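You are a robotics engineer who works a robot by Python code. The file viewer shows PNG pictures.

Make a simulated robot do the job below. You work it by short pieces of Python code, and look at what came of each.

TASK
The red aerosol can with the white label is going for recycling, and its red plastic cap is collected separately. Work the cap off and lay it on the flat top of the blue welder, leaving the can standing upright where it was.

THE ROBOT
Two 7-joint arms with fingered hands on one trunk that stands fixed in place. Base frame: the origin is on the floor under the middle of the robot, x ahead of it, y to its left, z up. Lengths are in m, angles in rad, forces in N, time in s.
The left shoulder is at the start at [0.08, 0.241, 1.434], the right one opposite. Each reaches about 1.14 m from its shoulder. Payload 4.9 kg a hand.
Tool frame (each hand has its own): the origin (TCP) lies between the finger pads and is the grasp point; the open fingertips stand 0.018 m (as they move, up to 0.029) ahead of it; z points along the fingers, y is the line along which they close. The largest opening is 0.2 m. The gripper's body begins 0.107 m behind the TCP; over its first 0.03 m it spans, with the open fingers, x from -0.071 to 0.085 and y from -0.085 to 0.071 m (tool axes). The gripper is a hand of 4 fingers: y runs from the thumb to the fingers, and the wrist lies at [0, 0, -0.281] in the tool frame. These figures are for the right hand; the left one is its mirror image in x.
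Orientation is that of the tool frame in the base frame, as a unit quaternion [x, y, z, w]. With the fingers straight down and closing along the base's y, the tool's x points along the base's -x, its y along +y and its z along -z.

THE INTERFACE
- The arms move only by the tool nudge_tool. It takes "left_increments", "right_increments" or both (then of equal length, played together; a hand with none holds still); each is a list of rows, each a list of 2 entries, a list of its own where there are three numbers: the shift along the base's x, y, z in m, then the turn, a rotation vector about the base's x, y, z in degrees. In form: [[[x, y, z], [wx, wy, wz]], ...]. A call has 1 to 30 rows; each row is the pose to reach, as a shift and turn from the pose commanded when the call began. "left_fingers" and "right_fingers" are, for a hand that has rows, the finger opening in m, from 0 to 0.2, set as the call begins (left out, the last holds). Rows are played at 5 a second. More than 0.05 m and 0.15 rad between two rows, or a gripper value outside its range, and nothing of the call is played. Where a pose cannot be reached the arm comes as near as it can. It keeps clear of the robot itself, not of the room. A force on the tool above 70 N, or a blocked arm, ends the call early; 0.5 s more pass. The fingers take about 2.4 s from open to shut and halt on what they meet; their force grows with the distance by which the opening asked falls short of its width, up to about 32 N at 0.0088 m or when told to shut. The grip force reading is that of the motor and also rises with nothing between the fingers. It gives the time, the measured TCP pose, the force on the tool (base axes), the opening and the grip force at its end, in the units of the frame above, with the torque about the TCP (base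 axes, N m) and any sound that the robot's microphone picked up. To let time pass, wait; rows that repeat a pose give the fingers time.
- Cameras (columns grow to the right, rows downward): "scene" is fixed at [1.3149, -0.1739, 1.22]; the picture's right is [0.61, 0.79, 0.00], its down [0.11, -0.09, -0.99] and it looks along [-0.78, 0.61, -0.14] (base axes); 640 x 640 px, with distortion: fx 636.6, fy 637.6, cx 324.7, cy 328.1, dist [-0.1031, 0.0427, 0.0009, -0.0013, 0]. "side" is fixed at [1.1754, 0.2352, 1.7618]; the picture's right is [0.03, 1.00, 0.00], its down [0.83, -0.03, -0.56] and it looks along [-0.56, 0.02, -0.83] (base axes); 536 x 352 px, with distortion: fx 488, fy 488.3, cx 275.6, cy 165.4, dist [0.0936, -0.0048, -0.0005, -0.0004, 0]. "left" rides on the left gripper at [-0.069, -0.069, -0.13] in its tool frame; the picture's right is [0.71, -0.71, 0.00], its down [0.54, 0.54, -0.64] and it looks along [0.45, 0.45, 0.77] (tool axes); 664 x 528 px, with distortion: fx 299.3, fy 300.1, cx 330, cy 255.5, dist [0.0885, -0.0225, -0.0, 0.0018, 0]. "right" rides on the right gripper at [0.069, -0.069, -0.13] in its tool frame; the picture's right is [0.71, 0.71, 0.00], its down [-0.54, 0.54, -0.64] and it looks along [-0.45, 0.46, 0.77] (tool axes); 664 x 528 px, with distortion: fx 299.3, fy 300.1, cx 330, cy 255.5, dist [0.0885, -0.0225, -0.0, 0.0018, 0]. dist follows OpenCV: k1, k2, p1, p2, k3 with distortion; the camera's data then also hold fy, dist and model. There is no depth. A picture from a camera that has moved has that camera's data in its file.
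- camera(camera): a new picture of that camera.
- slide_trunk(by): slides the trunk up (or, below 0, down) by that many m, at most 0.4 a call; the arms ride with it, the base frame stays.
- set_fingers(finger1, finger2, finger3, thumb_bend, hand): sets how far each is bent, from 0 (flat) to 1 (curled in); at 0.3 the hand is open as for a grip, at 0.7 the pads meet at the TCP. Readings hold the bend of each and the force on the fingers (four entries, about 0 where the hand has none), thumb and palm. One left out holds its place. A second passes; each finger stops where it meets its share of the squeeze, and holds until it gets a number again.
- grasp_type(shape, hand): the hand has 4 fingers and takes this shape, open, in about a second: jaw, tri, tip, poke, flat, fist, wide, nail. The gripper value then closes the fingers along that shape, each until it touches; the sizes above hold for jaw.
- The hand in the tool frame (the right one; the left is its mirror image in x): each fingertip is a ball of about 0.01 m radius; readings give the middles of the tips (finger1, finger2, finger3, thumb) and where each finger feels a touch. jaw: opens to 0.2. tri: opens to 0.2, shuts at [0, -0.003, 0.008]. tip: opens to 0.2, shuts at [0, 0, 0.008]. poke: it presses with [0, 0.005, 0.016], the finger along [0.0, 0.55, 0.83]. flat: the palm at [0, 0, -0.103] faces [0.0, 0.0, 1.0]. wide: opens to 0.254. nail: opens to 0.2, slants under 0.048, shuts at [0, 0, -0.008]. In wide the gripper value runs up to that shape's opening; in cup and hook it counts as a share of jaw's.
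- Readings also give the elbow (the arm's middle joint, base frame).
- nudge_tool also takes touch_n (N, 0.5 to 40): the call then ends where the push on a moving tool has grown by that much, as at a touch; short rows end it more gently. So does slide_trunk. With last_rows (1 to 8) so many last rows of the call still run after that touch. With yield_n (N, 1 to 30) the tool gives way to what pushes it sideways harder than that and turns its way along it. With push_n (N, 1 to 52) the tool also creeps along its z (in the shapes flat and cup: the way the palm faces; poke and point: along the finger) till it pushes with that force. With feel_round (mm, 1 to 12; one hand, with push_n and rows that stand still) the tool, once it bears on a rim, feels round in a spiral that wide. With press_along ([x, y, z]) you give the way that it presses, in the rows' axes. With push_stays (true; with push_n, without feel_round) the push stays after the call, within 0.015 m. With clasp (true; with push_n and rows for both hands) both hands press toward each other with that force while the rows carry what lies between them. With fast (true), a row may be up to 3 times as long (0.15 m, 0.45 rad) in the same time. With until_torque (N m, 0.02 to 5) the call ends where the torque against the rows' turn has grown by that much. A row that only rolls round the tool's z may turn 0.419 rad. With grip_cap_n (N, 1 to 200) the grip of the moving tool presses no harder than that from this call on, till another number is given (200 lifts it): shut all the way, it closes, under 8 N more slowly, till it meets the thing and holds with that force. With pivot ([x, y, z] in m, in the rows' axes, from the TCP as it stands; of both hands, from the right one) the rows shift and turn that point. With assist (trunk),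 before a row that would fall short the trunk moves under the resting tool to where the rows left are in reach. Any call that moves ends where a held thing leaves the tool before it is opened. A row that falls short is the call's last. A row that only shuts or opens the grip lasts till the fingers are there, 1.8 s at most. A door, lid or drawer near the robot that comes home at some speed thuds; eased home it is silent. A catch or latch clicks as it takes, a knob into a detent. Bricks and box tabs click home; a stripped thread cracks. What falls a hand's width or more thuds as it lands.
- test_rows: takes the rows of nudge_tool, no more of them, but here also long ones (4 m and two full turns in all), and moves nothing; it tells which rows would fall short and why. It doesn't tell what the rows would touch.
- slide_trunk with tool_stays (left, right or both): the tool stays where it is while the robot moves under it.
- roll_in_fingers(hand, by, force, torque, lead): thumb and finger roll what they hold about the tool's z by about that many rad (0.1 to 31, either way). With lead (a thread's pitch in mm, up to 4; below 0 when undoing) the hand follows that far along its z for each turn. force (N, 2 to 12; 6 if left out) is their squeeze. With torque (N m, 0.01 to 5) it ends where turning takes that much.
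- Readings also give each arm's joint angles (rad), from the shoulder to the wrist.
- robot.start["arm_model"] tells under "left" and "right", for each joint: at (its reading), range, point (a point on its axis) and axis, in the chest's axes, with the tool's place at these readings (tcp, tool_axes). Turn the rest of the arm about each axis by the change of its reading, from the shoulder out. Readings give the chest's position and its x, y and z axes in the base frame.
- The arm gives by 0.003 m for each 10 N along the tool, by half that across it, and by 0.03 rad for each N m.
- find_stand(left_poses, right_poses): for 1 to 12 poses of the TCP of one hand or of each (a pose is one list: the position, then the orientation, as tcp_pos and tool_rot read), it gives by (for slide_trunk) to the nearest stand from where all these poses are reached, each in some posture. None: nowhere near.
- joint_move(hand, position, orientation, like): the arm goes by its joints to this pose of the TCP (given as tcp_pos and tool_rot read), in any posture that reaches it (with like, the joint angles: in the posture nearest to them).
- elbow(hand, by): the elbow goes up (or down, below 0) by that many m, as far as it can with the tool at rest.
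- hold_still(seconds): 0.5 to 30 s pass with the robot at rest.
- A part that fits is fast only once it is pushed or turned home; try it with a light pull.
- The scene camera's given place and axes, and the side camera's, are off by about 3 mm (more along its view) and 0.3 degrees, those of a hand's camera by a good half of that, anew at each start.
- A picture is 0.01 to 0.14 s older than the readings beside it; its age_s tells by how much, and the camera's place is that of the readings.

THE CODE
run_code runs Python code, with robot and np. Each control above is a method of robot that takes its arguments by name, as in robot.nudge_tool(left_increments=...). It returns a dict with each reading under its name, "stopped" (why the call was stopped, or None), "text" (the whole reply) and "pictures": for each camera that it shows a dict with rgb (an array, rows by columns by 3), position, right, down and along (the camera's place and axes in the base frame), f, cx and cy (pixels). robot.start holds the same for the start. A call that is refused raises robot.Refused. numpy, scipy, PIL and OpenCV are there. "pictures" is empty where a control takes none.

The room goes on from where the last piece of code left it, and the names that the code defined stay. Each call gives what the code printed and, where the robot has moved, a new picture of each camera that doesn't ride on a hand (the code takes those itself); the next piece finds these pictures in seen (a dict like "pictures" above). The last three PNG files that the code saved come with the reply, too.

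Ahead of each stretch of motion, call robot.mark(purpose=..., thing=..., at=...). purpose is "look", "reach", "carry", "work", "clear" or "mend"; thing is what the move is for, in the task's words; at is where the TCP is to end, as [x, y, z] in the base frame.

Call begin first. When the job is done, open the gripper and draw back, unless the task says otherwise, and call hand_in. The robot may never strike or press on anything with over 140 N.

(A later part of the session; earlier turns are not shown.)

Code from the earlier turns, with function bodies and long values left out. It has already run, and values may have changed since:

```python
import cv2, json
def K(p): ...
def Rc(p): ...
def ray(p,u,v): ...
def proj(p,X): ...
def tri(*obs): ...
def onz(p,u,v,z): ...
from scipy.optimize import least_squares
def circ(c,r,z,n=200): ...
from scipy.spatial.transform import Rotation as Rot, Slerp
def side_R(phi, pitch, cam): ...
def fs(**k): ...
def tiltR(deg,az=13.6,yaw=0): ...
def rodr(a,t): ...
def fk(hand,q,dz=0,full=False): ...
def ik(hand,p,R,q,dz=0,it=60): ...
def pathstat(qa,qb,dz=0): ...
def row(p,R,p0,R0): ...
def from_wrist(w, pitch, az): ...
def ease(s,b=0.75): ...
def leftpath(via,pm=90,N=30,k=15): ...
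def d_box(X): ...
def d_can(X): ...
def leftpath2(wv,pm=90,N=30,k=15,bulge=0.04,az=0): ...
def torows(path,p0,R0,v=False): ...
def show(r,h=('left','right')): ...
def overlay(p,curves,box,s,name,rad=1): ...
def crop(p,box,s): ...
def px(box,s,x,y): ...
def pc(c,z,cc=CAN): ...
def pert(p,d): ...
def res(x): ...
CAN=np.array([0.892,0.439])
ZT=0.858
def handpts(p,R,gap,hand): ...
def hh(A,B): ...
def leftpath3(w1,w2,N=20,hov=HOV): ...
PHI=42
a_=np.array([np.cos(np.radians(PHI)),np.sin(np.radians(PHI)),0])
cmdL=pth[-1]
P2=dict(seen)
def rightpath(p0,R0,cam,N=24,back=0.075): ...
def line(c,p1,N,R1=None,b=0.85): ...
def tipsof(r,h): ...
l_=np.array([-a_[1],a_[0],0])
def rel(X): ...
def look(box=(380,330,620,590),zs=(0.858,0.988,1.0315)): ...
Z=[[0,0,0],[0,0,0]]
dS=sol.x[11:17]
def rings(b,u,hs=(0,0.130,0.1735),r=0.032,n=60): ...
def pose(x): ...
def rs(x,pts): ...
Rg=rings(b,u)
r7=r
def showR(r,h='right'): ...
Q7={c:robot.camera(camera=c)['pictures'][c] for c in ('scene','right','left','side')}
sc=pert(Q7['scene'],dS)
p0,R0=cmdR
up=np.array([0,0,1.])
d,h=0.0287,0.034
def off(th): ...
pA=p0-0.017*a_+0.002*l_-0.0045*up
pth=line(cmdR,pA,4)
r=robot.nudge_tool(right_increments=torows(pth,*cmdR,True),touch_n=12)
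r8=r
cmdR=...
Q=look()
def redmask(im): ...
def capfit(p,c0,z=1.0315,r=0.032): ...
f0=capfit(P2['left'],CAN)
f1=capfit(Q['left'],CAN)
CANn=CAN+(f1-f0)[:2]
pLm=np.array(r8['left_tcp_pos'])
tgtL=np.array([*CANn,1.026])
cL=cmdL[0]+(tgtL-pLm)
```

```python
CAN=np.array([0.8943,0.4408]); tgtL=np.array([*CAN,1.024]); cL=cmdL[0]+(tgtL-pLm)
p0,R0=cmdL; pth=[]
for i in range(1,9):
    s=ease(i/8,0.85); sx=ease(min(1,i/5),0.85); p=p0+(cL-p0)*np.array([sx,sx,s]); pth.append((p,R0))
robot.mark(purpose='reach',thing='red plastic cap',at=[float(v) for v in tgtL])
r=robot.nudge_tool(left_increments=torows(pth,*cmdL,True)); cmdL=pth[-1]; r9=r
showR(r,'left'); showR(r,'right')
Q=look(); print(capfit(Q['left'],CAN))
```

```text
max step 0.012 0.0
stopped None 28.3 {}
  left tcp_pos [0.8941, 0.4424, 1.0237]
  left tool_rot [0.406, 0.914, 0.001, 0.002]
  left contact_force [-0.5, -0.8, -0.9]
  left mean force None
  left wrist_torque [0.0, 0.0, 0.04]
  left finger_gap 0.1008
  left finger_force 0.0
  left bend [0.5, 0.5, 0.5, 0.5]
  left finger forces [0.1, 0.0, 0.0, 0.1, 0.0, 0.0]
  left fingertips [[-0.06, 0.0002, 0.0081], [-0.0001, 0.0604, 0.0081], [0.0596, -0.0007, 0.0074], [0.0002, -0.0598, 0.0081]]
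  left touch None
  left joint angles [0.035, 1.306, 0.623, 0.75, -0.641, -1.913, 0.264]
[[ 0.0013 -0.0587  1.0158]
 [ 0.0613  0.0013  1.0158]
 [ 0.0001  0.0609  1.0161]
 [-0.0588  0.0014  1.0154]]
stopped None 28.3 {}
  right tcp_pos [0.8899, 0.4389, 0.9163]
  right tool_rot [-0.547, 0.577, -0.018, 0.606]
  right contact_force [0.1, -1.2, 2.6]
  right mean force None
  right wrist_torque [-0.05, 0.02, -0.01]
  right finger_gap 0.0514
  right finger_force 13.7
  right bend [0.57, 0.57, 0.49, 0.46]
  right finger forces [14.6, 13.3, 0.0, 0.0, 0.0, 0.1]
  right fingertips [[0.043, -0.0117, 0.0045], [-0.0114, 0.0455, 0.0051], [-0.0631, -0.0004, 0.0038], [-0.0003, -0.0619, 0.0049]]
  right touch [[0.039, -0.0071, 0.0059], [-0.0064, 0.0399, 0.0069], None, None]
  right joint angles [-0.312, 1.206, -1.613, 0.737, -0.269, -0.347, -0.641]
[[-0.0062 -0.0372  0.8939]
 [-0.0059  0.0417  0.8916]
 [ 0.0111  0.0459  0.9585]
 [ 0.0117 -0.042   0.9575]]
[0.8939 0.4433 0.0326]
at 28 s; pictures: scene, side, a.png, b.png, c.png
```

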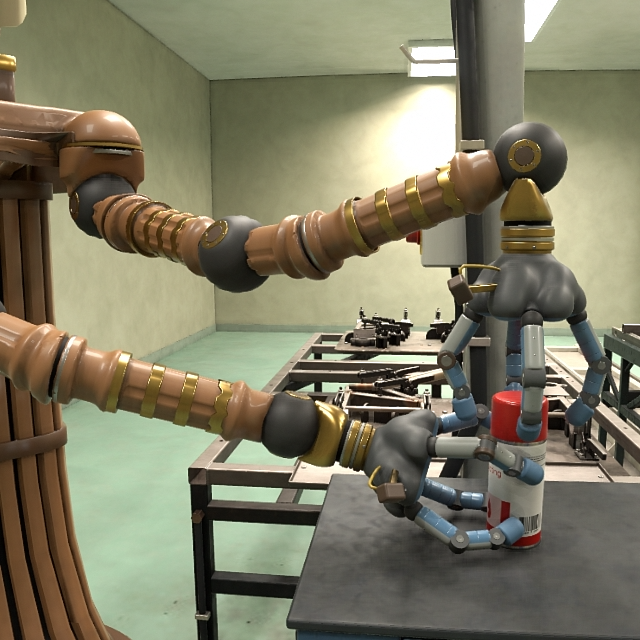

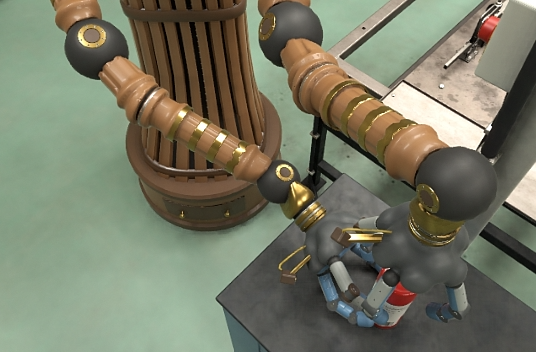

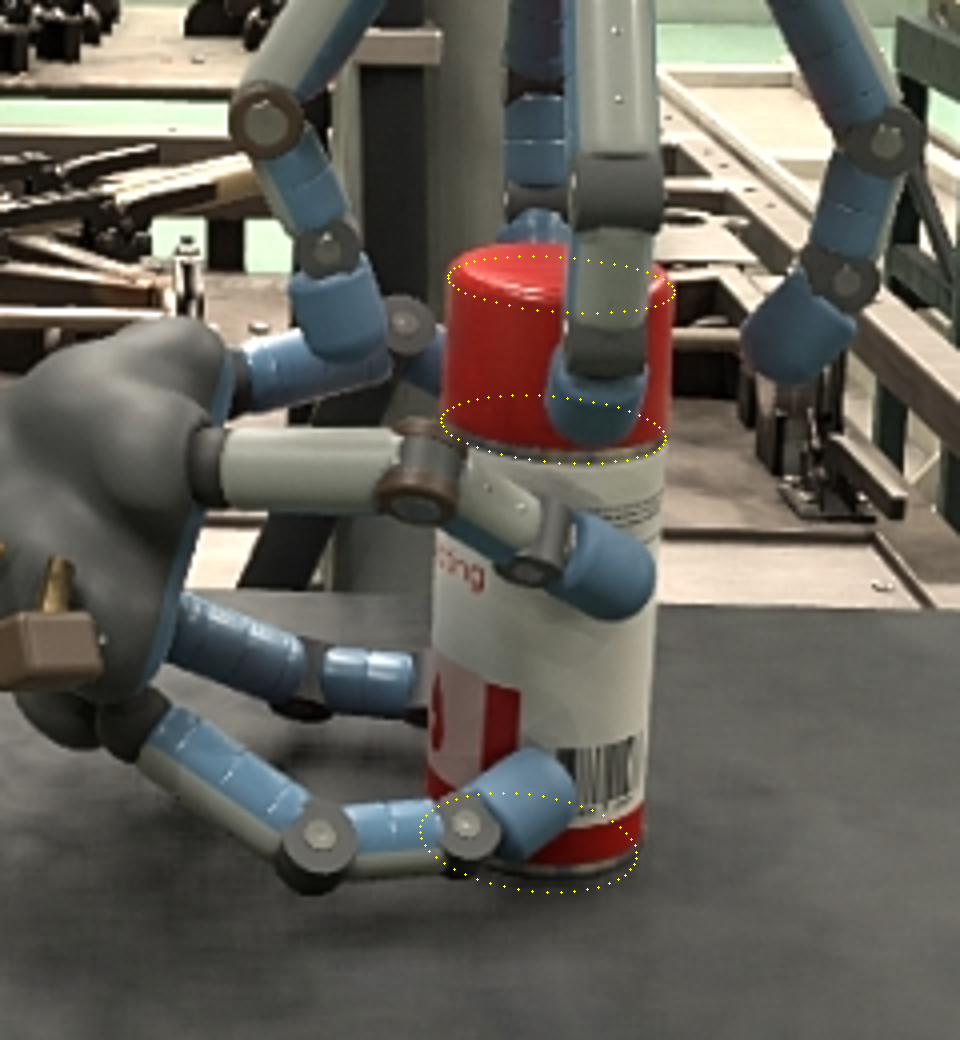

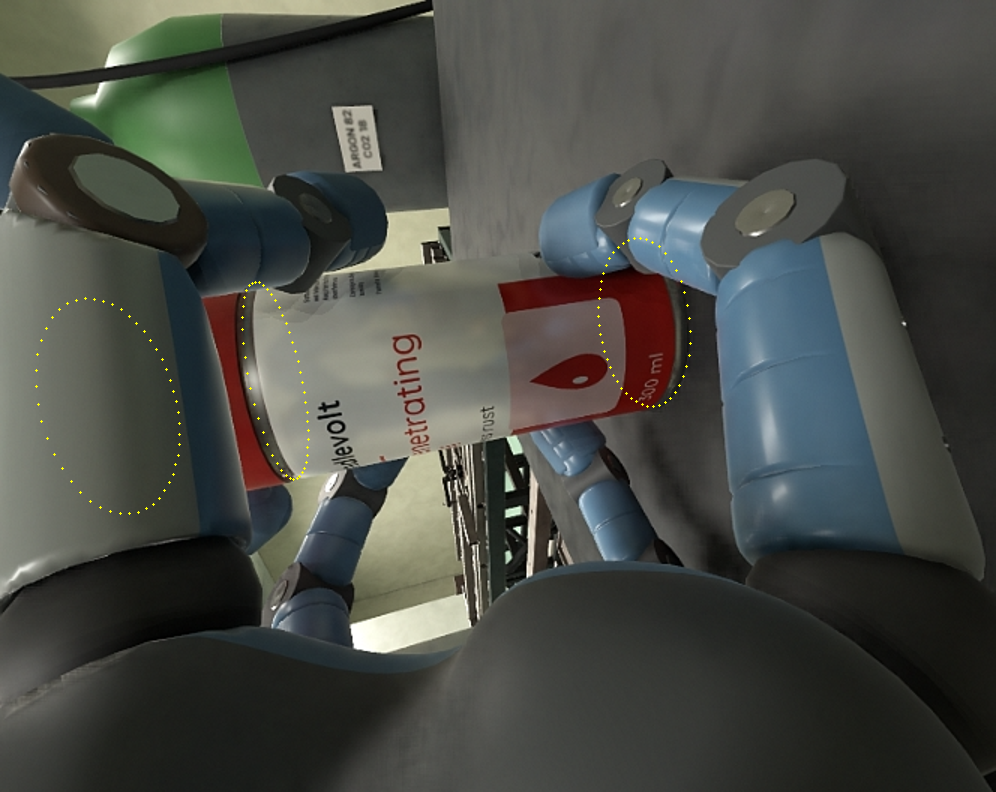

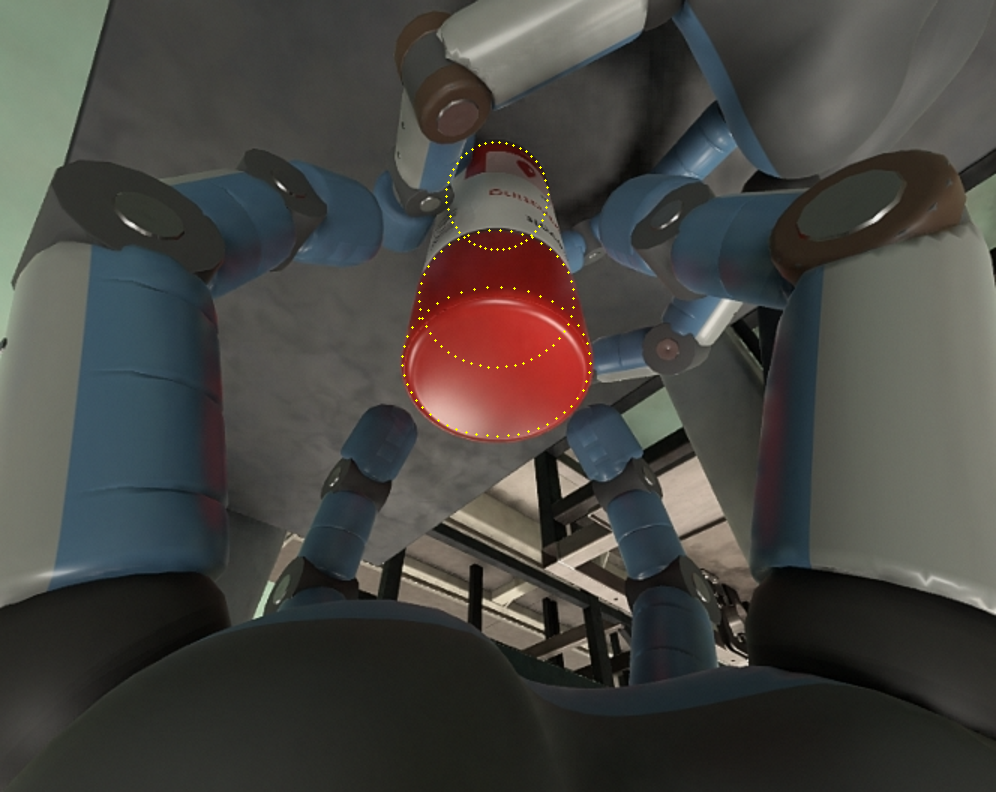

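```python
robot.mark(purpose='reach',thing='red plastic cap',at=[float(v) for v in tgtL])
r=robot.nudge_tool(left_increments=[Z,Z],left_fingers=0.04); r10=r
CAN=np.array([0.8938,0.4424])
showR(r,'left'); showR(r,'right')
Q=look(); print(capfit(Q['left'],CAN))
```

```text
stopped None 30.6 {}
  left tcp_pos [0.8942, 0.4424, 1.0233]
  left tool_rot [0.406, 0.914, 0.001, 0.001]
  left contact_force [0.0, -0.4, 0.2]
  left mean force [-0.21, -0.32, 0.24]
  left wrist_torque [-0.04, 0.07, 0.03]
  left finger_gap 0.0609
  left finger_force 32.2
  left bend [0.59, 0.59, 0.58, 0.57]
  left finger forces [27.8, 28.9, 29.4, 0.1, 31.1, 0.1]
  left fingertips [[-0.0366, 0.0002, 0.0067], [-0.0001, 0.0382, 0.0075], [0.0408, 0.0005, 0.0087], [-0.0005, -0.0407, 0.0081]]
  left touch [[-0.0301, -0.0001, 0.0061], [0.0006, 0.0317, 0.008], [0.0348, 0.0001, 0.0081], [0.001, -0.0338, 0.0079]]
  left joint angles [0.033, 1.307, 0.621, 0.749, -0.642, -1.913, 0.264]
[[ 0.0006 -0.0369  1.0166]
 [ 0.0385 -0.0003  1.0159]
 [ 0.0008  0.0405  1.0146]
 [-0.0404 -0.0008  1.0151]]
stopped None 30.6 {}
  right tcp_pos [0.8893, 0.4378, 0.9152]
  right tool_rot [-0.546, 0.577, -0.016, 0.607]
  right contact_force [-0.2, 1.1, 0.8]
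  right mean force [-0.09, -0.05, 1.94]
  right wrist_torque [-0.03, 0.03, -0.01]
  right finger_gap 0.0512
  right finger_force 14.5
  right bend [0.57, 0.57, 0.49, 0.46]
  right finger forces [14.0, 14.7, 0.1, 0.1, 0.1, 0.0]
  right fingertips [[0.0431, -0.0112, 0.0055], [-0.0114, 0.0455, 0.0051], [-0.0631, -0.0004, 0.0038], [-0.0003, -0.0619, 0.0049]]
  right touch [[0.0375, -0.0071, 0.0056], [-0.0066, 0.04, 0.0056], None, None]
  right joint angles [-0.312, 1.206, -1.611, 0.735, -0.272, -0.344, -0.639]
[[-0.0071 -0.0388  0.8919]
 [-0.0078  0.0399  0.8906]
 [ 0.0091  0.0438  0.9576]
 [ 0.0098 -0.044   0.9563]]
[0.894  0.4437 0.0326]
at 31 s; pictures: scene, side, a.png, b.png, c.png
```

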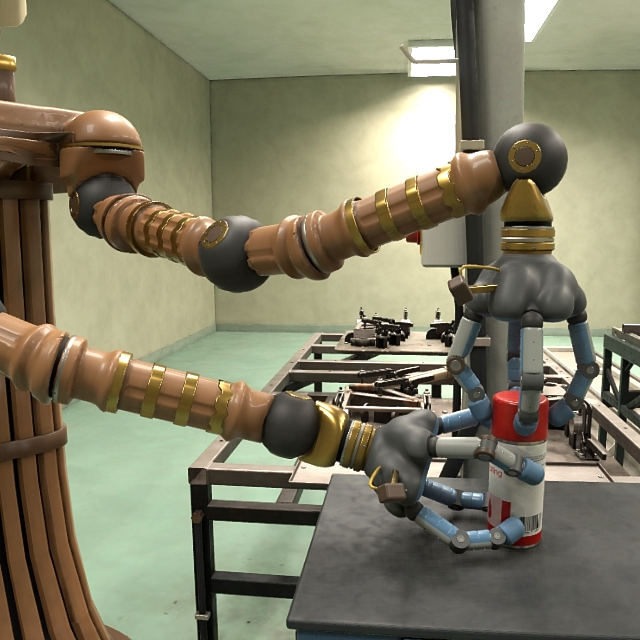

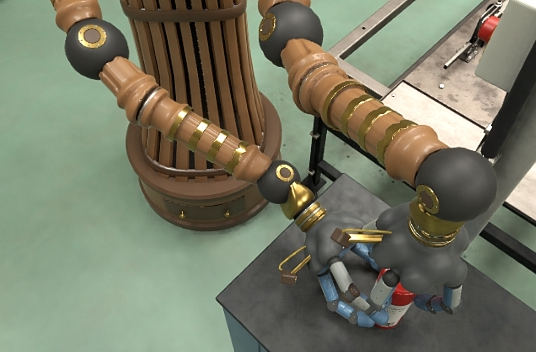

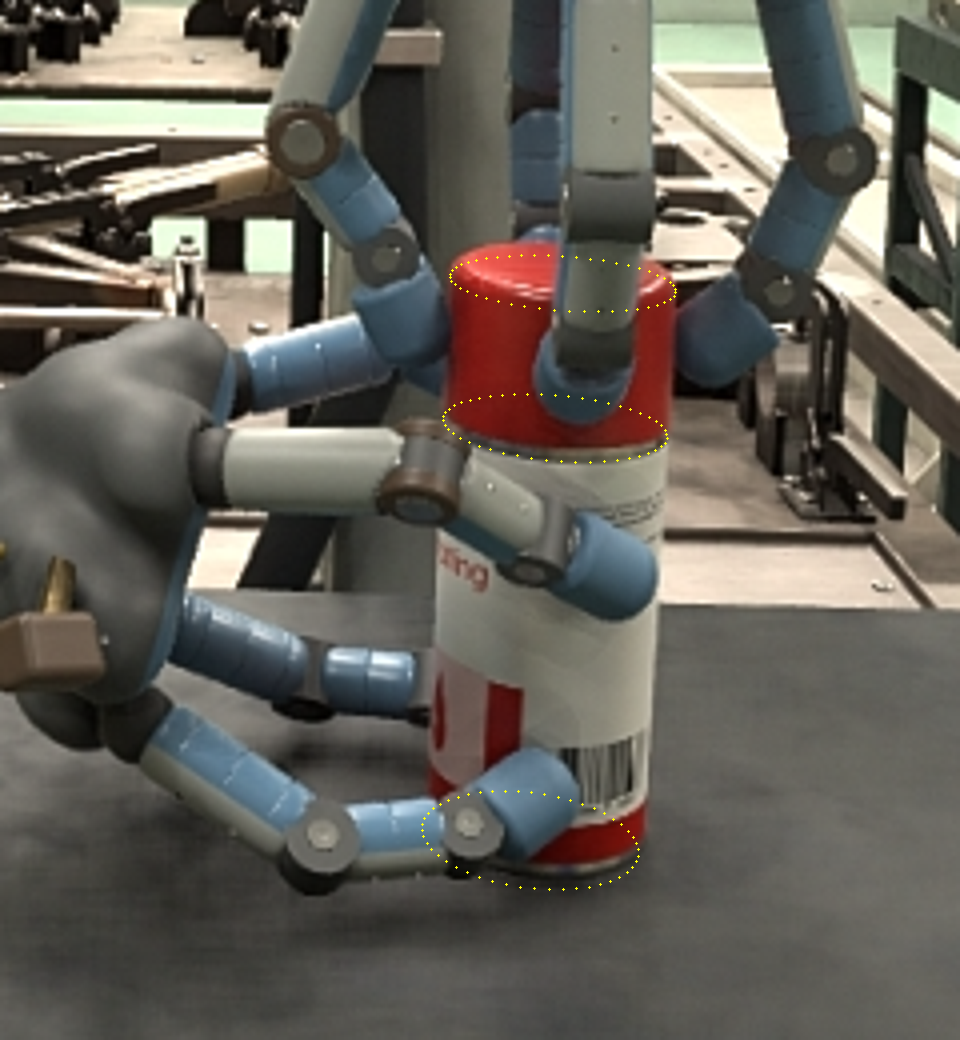

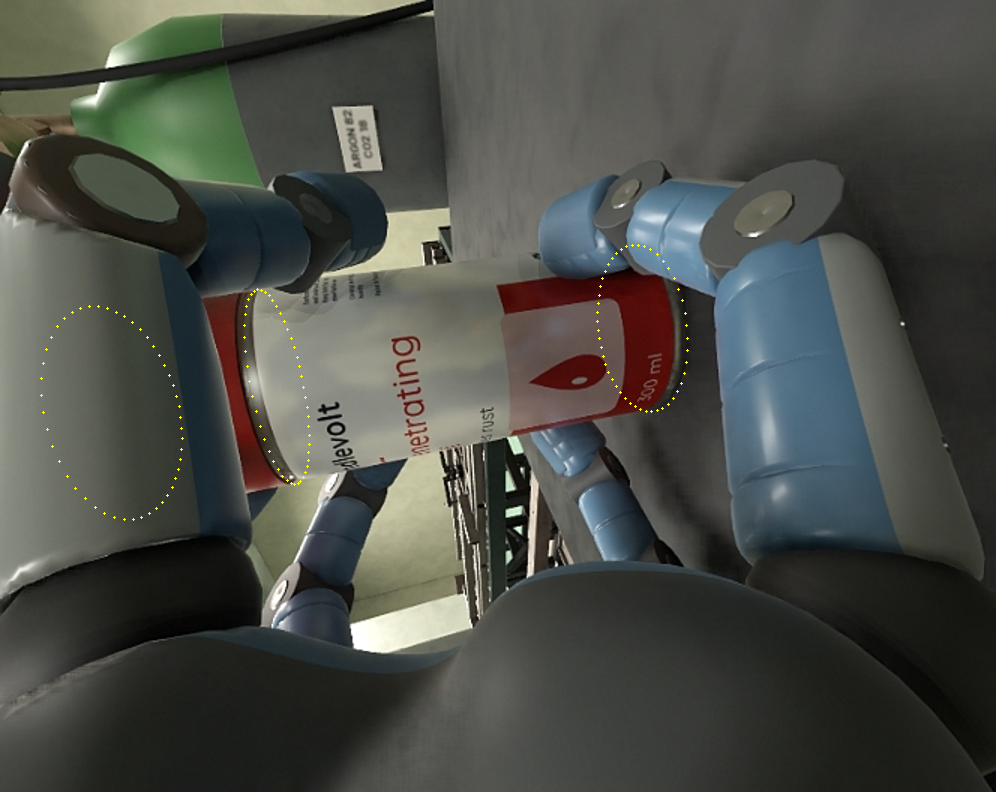

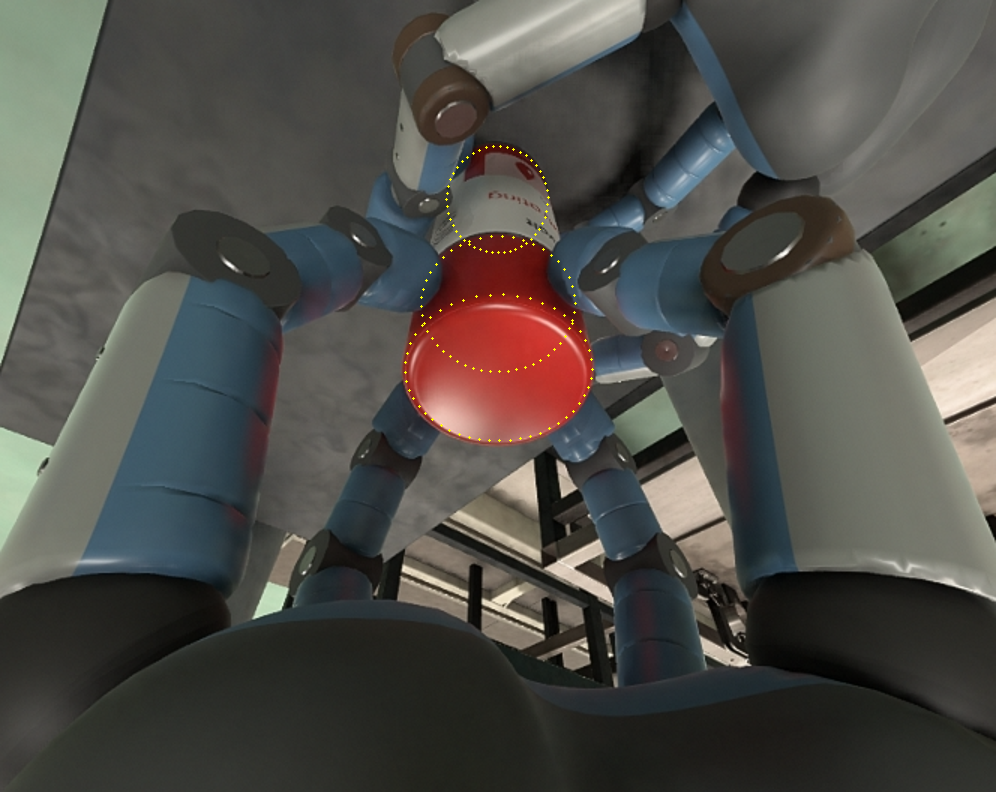

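```python
R6=side_R(PHI,5,'right'); G2=np.array([*CAN,0.936])-0.0065*a_
offR=np.array(r10['right_tcp_pos'])-cmdR[0]; print(offR)
c2=G2-offR*np.array([1,1,0]); p0,R0=cmdR; sl=Slerp([0,1],Rot.concatenate([R0,R6]))
zs=[0.3,0.62,0.85,0.96,1,1]; rs_=[0.05,0.2,0.45,0.72,0.92,1]
pth=[(p0+(c2-p0)*np.array([b,b,a]),sl(b)) for a,b in zip(zs,rs_)]
rows=torows(pth,*cmdR,True); tx=robot.test_rows(right_increments=rows)['text']; print(tx); assert tx.startswith('every')
robot.mark(purpose='mend',thing='red aerosol can',at=[float(v) for v in G2])
r=robot.nudge_tool(right_increments=rows,right_fingers=0.106); cmdR=pth[-1]; r11=r
showR(r,'left'); showR(r,'right'); print(r['right_shape'])
Q=look()
```

```text
[-0.0015 -0.0024 -0.0002]
max step 0.0066 0.0471
every row is in reach
right fingertips at the last pose, as now bent (base frame): [[0.917, 0.412, 0.914], [0.865, 0.47, 0.912], [0.865, 0.476, 0.981], [0.925, 0.412, 0.98]]
stopped None 32.9 {}
  left tcp_pos [0.8942, 0.4421, 1.0238]
  left tool_rot [0.406, 0.914, 0.001, 0.001]
  left contact_force [0.2, -0.2, 0.1]
  left mean force None
  left wrist_torque [0.06, 0.01, 0.01]
  left finger_gap 0.0614
  left finger_force 31.7
  left bend [0.59, 0.59, 0.58, 0.57]
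  left finger forces [26.8, 29.0, 32.0, 0.0, 33.4, 0.1]
  left fingertips [[-0.0366, 0.0002, 0.0067], [0.0016, 0.0372, 0.0067], [0.0407, 0.0004, 0.0082], [-0.0005, -0.0407, 0.0081]]
  left touch [[-0.0314, 0.0003, 0.0072], [0.0024, 0.0321, 0.0072], [0.035, -0.0011, 0.0079], [0.0007, -0.0343, 0.0075]]
  left joint angles [0.031, 1.306, 0.621, 0.757, -0.642, -1.915, 0.262]
[[ 0.0004 -0.0371  1.0171]
 [ 0.0373  0.0012  1.0172]
 [ 0.0004  0.0402  1.0156]
 [-0.0406 -0.0011  1.0156]]
stopped None 32.9 {}
  right tcp_pos [0.8899, 0.4386, 0.9367]
  right tool_rot [-0.508, 0.535, -0.018, 0.674]
  right contact_force [0.2, -0.2, 0.0]
  right mean force None
  right wrist_torque [-0.06, -0.01, -0.03]
  right finger_gap 0.1006
  right finger_force 0.0
  right bend [0.56, 0.55, 0.5, 0.47]
  right finger forces [1.7, 1.0, 0.4, 0.0, 0.0, 0.1]
  right fingertips [[0.0464, -0.0113, 0.0051], [-0.0109, 0.0479, 0.0045], [-0.0609, -0.0015, 0.0029], [-0.0004, -0.0588, 0.0042]]
  right touch [[0.04, -0.0067, 0.0061], [-0.0052, 0.0423, 0.0076], [-0.054, -0.0064, 0.0015], None]
  right joint angles [-0.323, 1.08, -1.36, 0.721, -0.901, -0.344, -0.318]
[[-0.0026 -0.041   0.9116]
 [-0.0033  0.0413  0.9102]
 [ 0.0014  0.0418  0.9804]
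 [ 0.0025 -0.0415  0.978 ]]
jaw
at 33 s; pictures: scene, side, a.png, b.png, c.png
```

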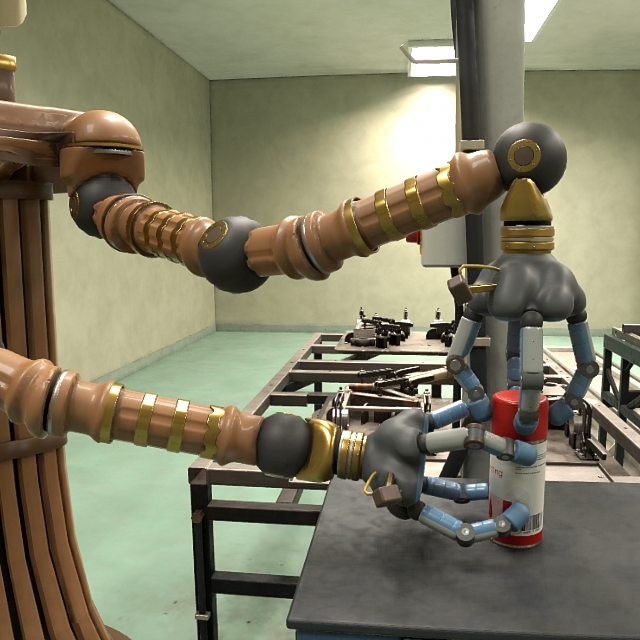

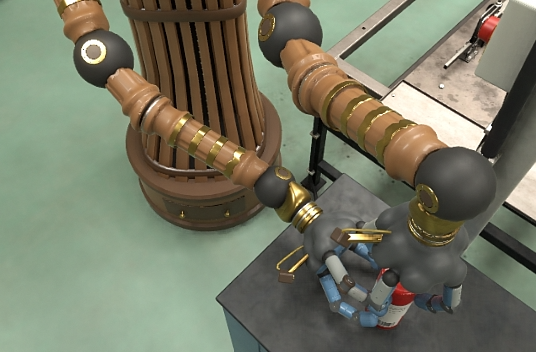

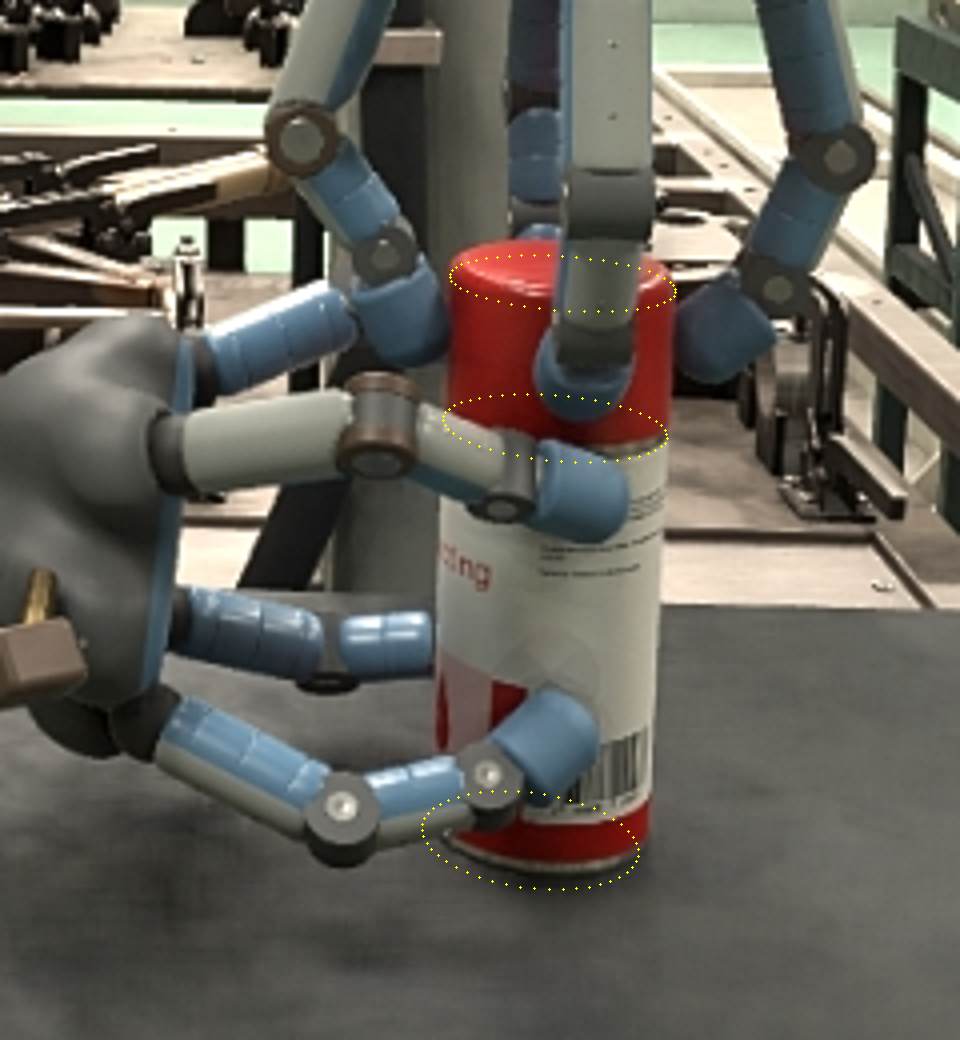

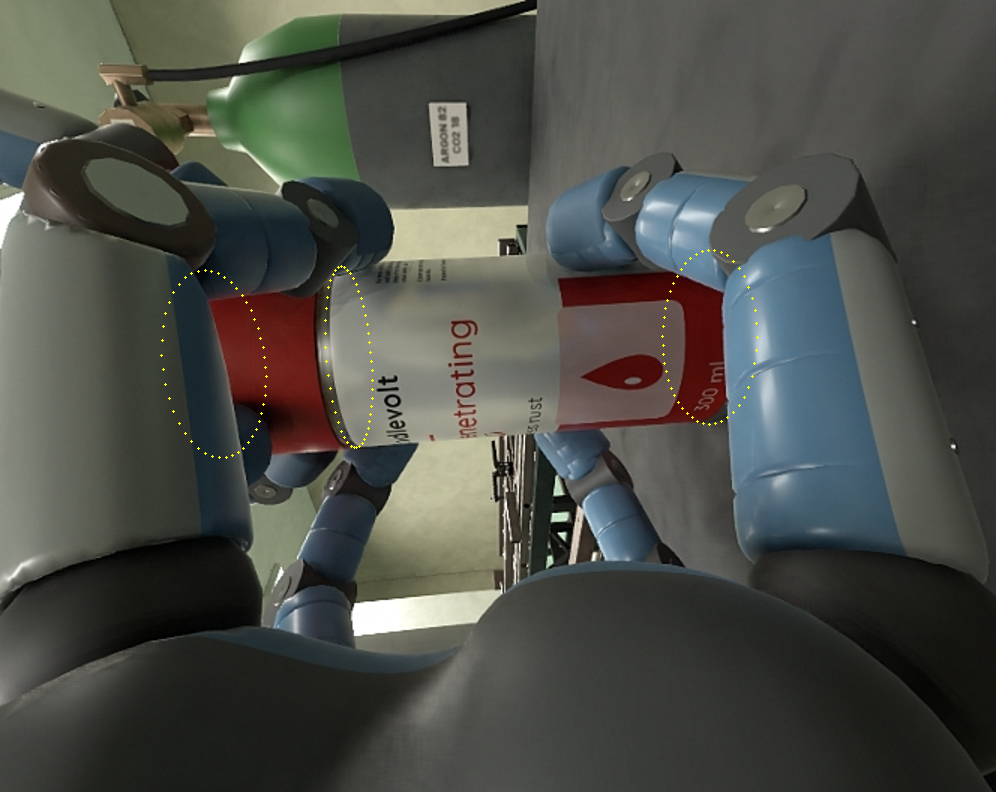

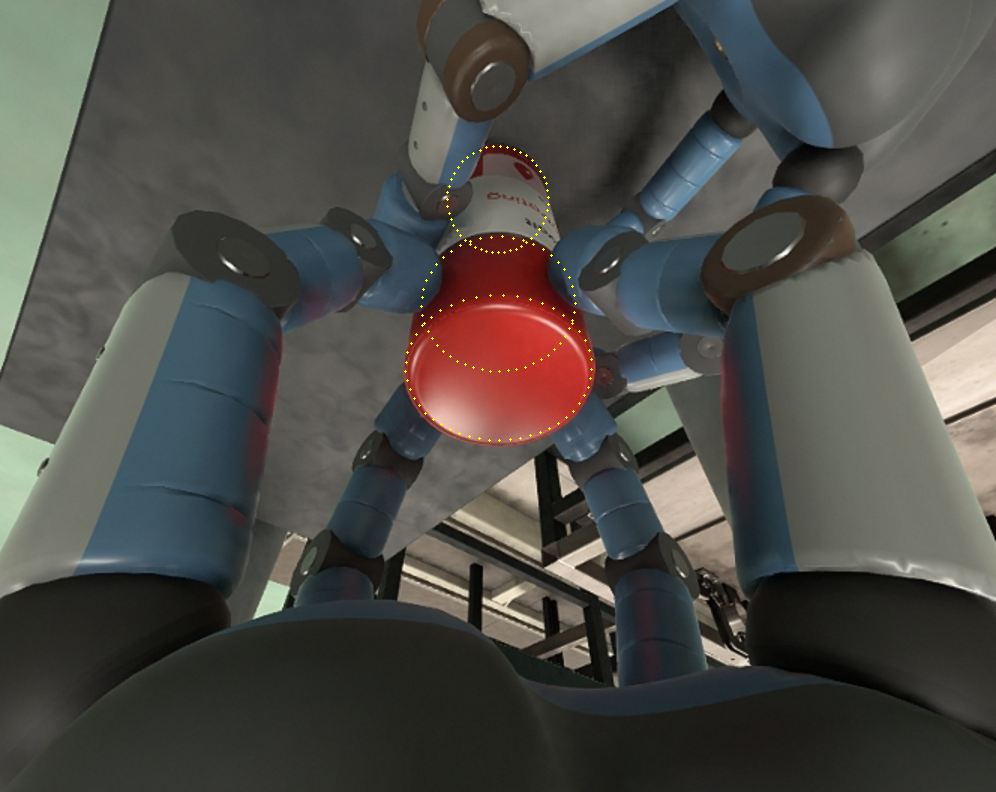

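```python
robot.mark(purpose='reach',thing='red aerosol can',at=[float(v) for v in G2])
r=robot.nudge_tool(right_increments=[Z,Z],right_fingers=0.06); r12=r
showR(r,'left'); showR(r,'right'); print(r['right_shape'])
Q=look()
```

```text
stopped None 34.4 {}
  left tcp_pos [0.8939, 0.4417, 1.0224]
  left tool_rot [0.403, 0.915, 0.0, 0.0]
  left contact_force [-3.6, 1.0, 0.1]
  left mean force [-1.79, 0.92, -0.05]
  left wrist_torque [-0.01, 0.09, 0.11]
  left finger_gap 0.0619
  left finger_force 32.0
  left bend [0.6, 0.59, 0.58, 0.57]
  left finger forces [26.3, 27.3, 33.3, 0.0, 35.1, 0.0]
  left fingertips [[-0.0374, -0.0011, 0.0064], [0.002, 0.0368, 0.0063], [0.0419, -0.0006, 0.0076], [-0.0005, -0.0407, 0.0081]]
  left touch [[-0.0295, -0.0008, 0.0075], [0.0041, 0.0302, 0.007], [0.0353, -0.0022, 0.0078], [0.0012, -0.0362, 0.0083]]
  left joint angles [0.033, 1.306, 0.623, 0.756, -0.642, -1.918, 0.264]
[[-0.0012 -0.038   1.016 ]
 [ 0.0364  0.0017  1.0161]
 [-0.0013  0.0413  1.0148]
 [-0.0411 -0.0014  1.0143]]
stopped None 34.4 {}
  right tcp_pos [0.8905, 0.439, 0.9372]
  right tool_rot [-0.507, 0.538, -0.015, 0.673]
  right contact_force [4.1, -0.3, -0.6]
  right mean force [1.8, -0.71, 0.63]
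  right wrist_torque [0.06, 0.23, -0.12]
  right finger_gap 0.0834
  right finger_force 32.3
  right bend [0.59, 0.56, 0.55, 0.53]
  right finger forces [29.3, 30.8, 24.1, 0.0, 29.2, 0.1]
  right fingertips [[0.0407, -0.0122, 0.0047], [-0.0117, 0.0465, 0.0061], [-0.0505, 0.009, 0.0051], [0.0006, -0.0501, 0.0073]]
  right touch [[0.0359, -0.0087, 0.0051], [-0.0077, 0.0419, 0.0051], [-0.0437, 0.0043, 0.0042], [-0.0033, -0.0454, 0.0052]]
  right joint angles [-0.325, 1.082, -1.356, 0.716, -0.894, -0.342, -0.316]
[[-0.0019 -0.0376  0.9164]
 [-0.0009  0.041   0.9124]
 [ 0.0031  0.0415  0.9662]
 [ 0.0058 -0.0364  0.9711]]
jaw
at 34 s; pictures: scene, side, a.png, b.png, c.png
```

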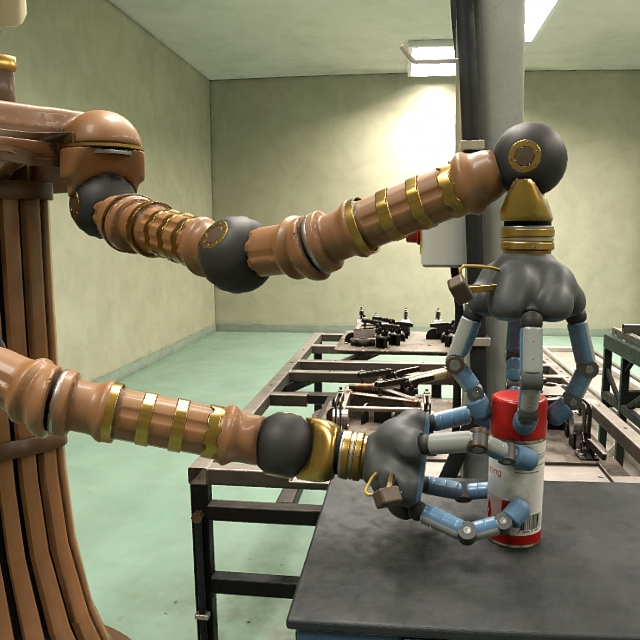

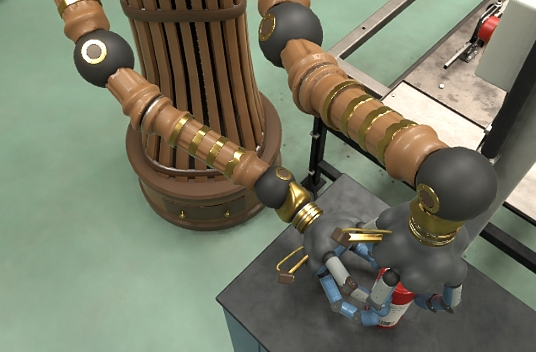

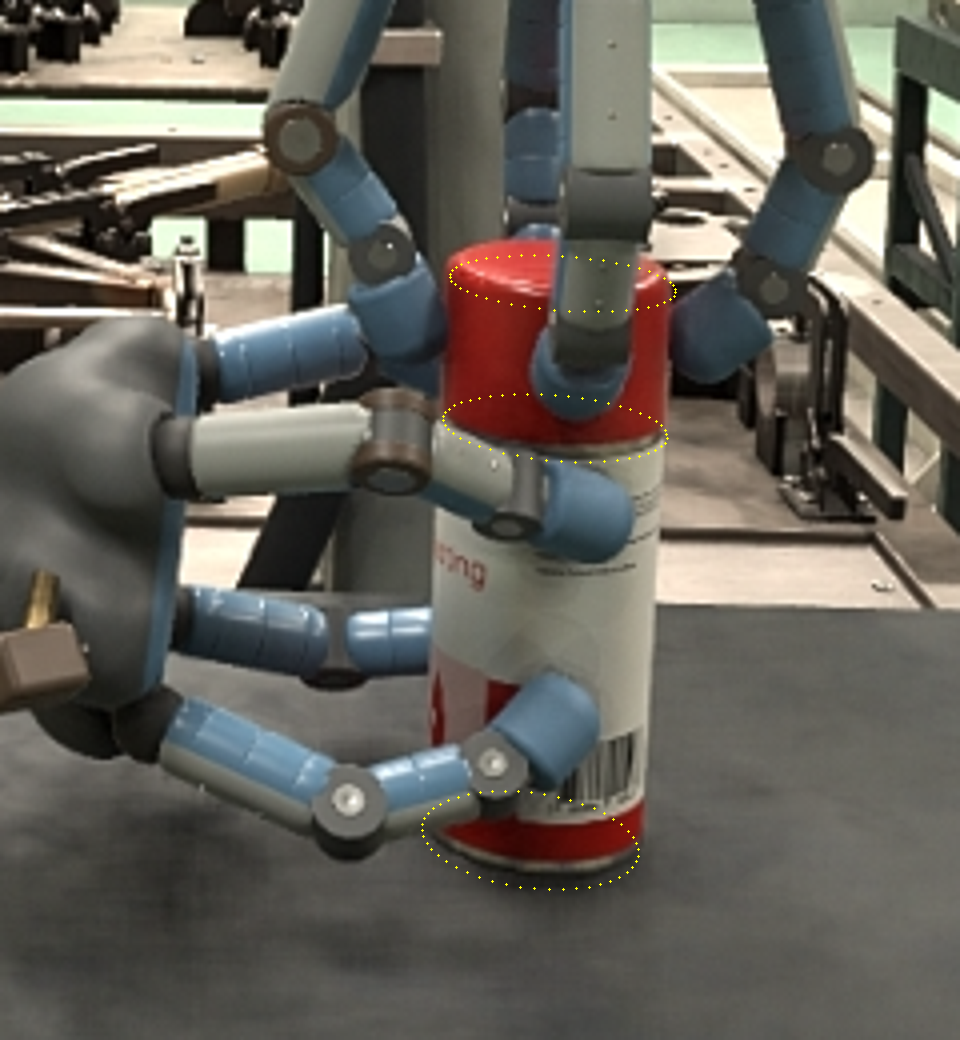

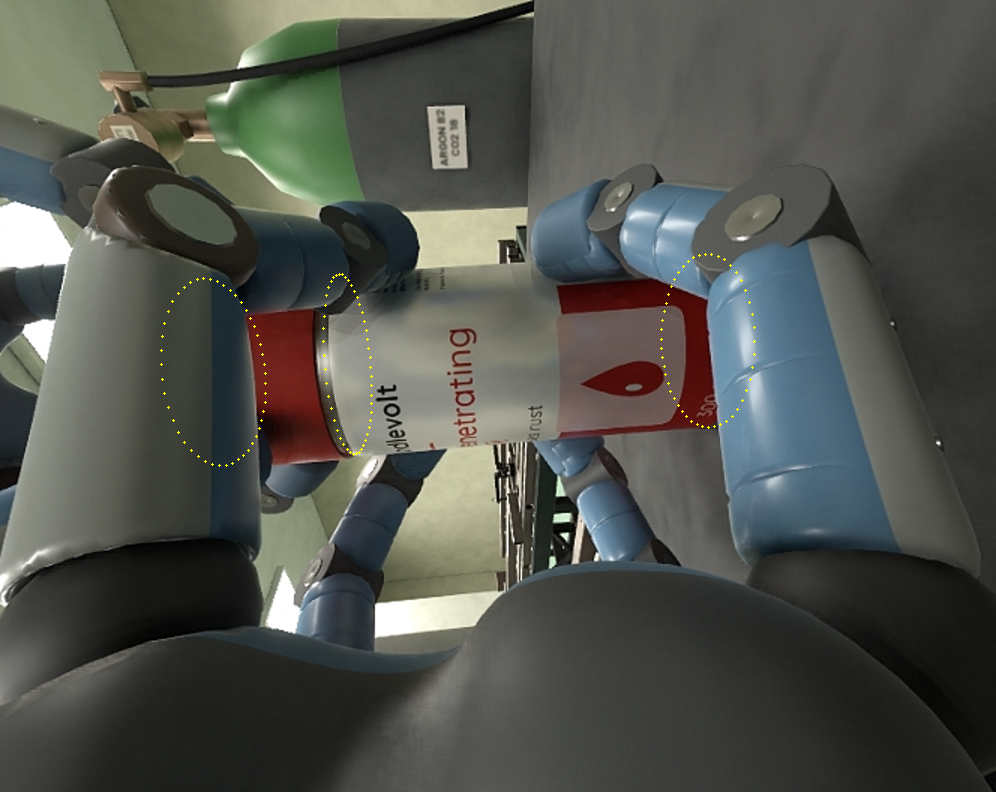

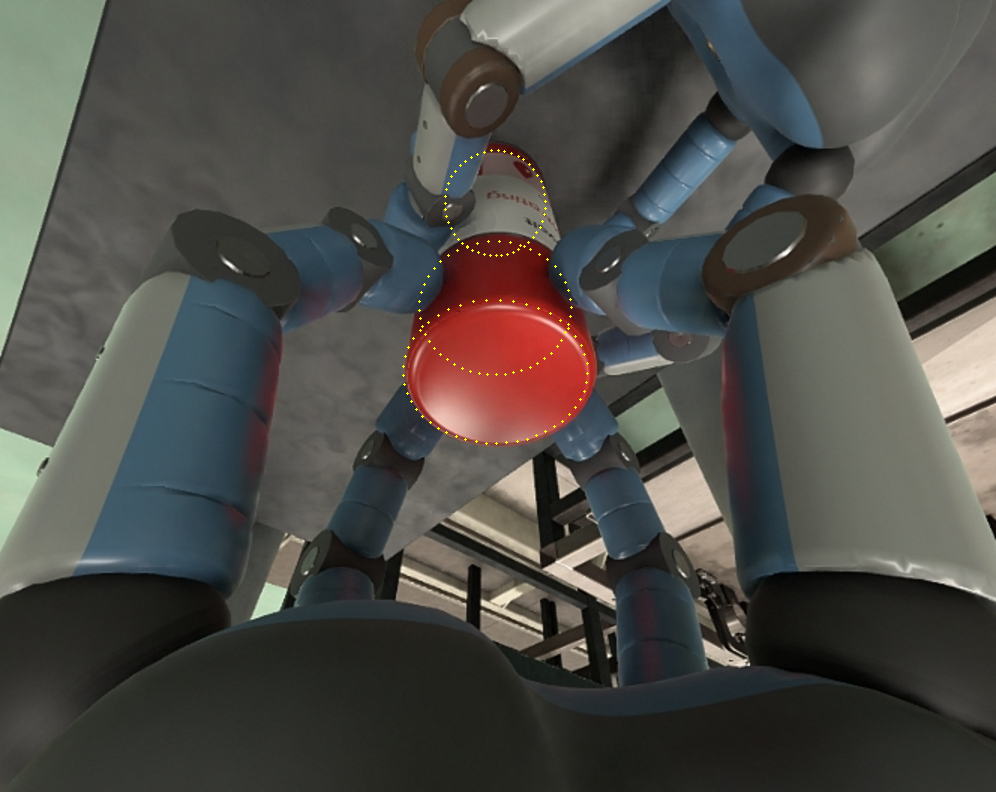

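```python
pth=line(cmdL,cmdL[0]+[0,0,0.02],10,b=0.3)
robot.mark(purpose='work',thing='red plastic cap',at=[float(v) for v in np.array([*CAN,1.043])])
r=robot.nudge_tool(left_increments=torows(pth,*cmdL,True),touch_n=32); r13=r
if r['stopped'] is None: cmdL=pth[-1]
print(r['text'][:300]); showR(r,'left'); showR(r,'right')
Q=look()
```

```text
max step 0.0023 0.0
time: 37.9
left_tcp_pos: [0.895, 0.4412, 1.0434]
left_tool_rot: [0.406, 0.914, 0.001, 0.001]
left_contact_force: [0.1, -0.2, -0.2]
left_wrist_torque: [-0.01, 0.01, 0.03]
left_finger_gap: 0.0614
left_finger_force: 32.0
left_shape: jaw
left_bend: [0.6, 0.59, 0.58, 0.57]
left_finger forces: [29.9, 28.9
stopped stopped in row 10 (right hand): the held thing left the tool; the commanded pose is now the measured one 37.9 {}
  left tcp_pos [0.895, 0.4412, 1.0434]
  left tool_rot [0.406, 0.914, 0.001, 0.001]
  left contact_force [0.1, -0.2, -0.2]
  left mean force None
  left wrist_torque [-0.01, 0.01, 0.03]
  left finger_gap 0.0614
  left finger_force 32.0
  left bend [0.6, 0.59, 0.58, 0.57]
  left finger forces [29.9, 28.9, 32.9, 0.1, 30.5, 0.0]
  left fingertips [[-0.0378, -0.0022, 0.0072], [-0.0005, 0.0367, 0.007], [0.0409, 0.0019, 0.0078], [-0.0005, -0.0407, 0.0081]]
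  left touch [[-0.0298, -0.001, 0.007], [0.0009, 0.0307, 0.0074], [0.0352, 0.0001, 0.0082], [0.0014, -0.0336, 0.0073]]
  left joint angles [0.037, 1.332, 0.614, 0.745, -0.644, -1.934, 0.265]
[[-0.002  -0.0395  1.0362]
 [ 0.0368 -0.0021  1.0365]
 [ 0.0019  0.0392  1.0356]
 [-0.0406 -0.0023  1.0352]]
stopped stopped in row 10 (right hand): the held thing left the tool; the commanded pose is now the measured one 37.9 {}
  right tcp_pos [0.8899, 0.4383, 0.9371]
  right tool_rot [-0.507, 0.536, -0.017, 0.675]
  right contact_force [-0.3, 0.4, 0.5]
  right mean force None
  right wrist_torque [-0.02, 0.02, 0.01]
  right finger_gap 0.0603
  right finger_force 0.1
  right bend [0.58, 0.58, 0.58, 0.58]
  right finger forces [0.1, 0.0, 0.0, 0.0, 0.2, 0.0]
  right fingertips [[0.0401, 0.0005, 0.0082], [0.0003, 0.0394, 0.0078], [-0.0404, 0.0003, 0.0079], [-0.0003, -0.0393, 0.0081]]
  right touch None
  right joint angles [-0.325, 1.08, -1.356, 0.717, -0.909, -0.342, -0.309]
[[-0.     -0.0284  0.9077]
 [-0.0003  0.0273  0.9085]
 [ 0.0048  0.0283  0.9647]
 [ 0.0049 -0.0281  0.9642]]
at 38 s; pictures: scene, side, a.png, b.png, c.png
```

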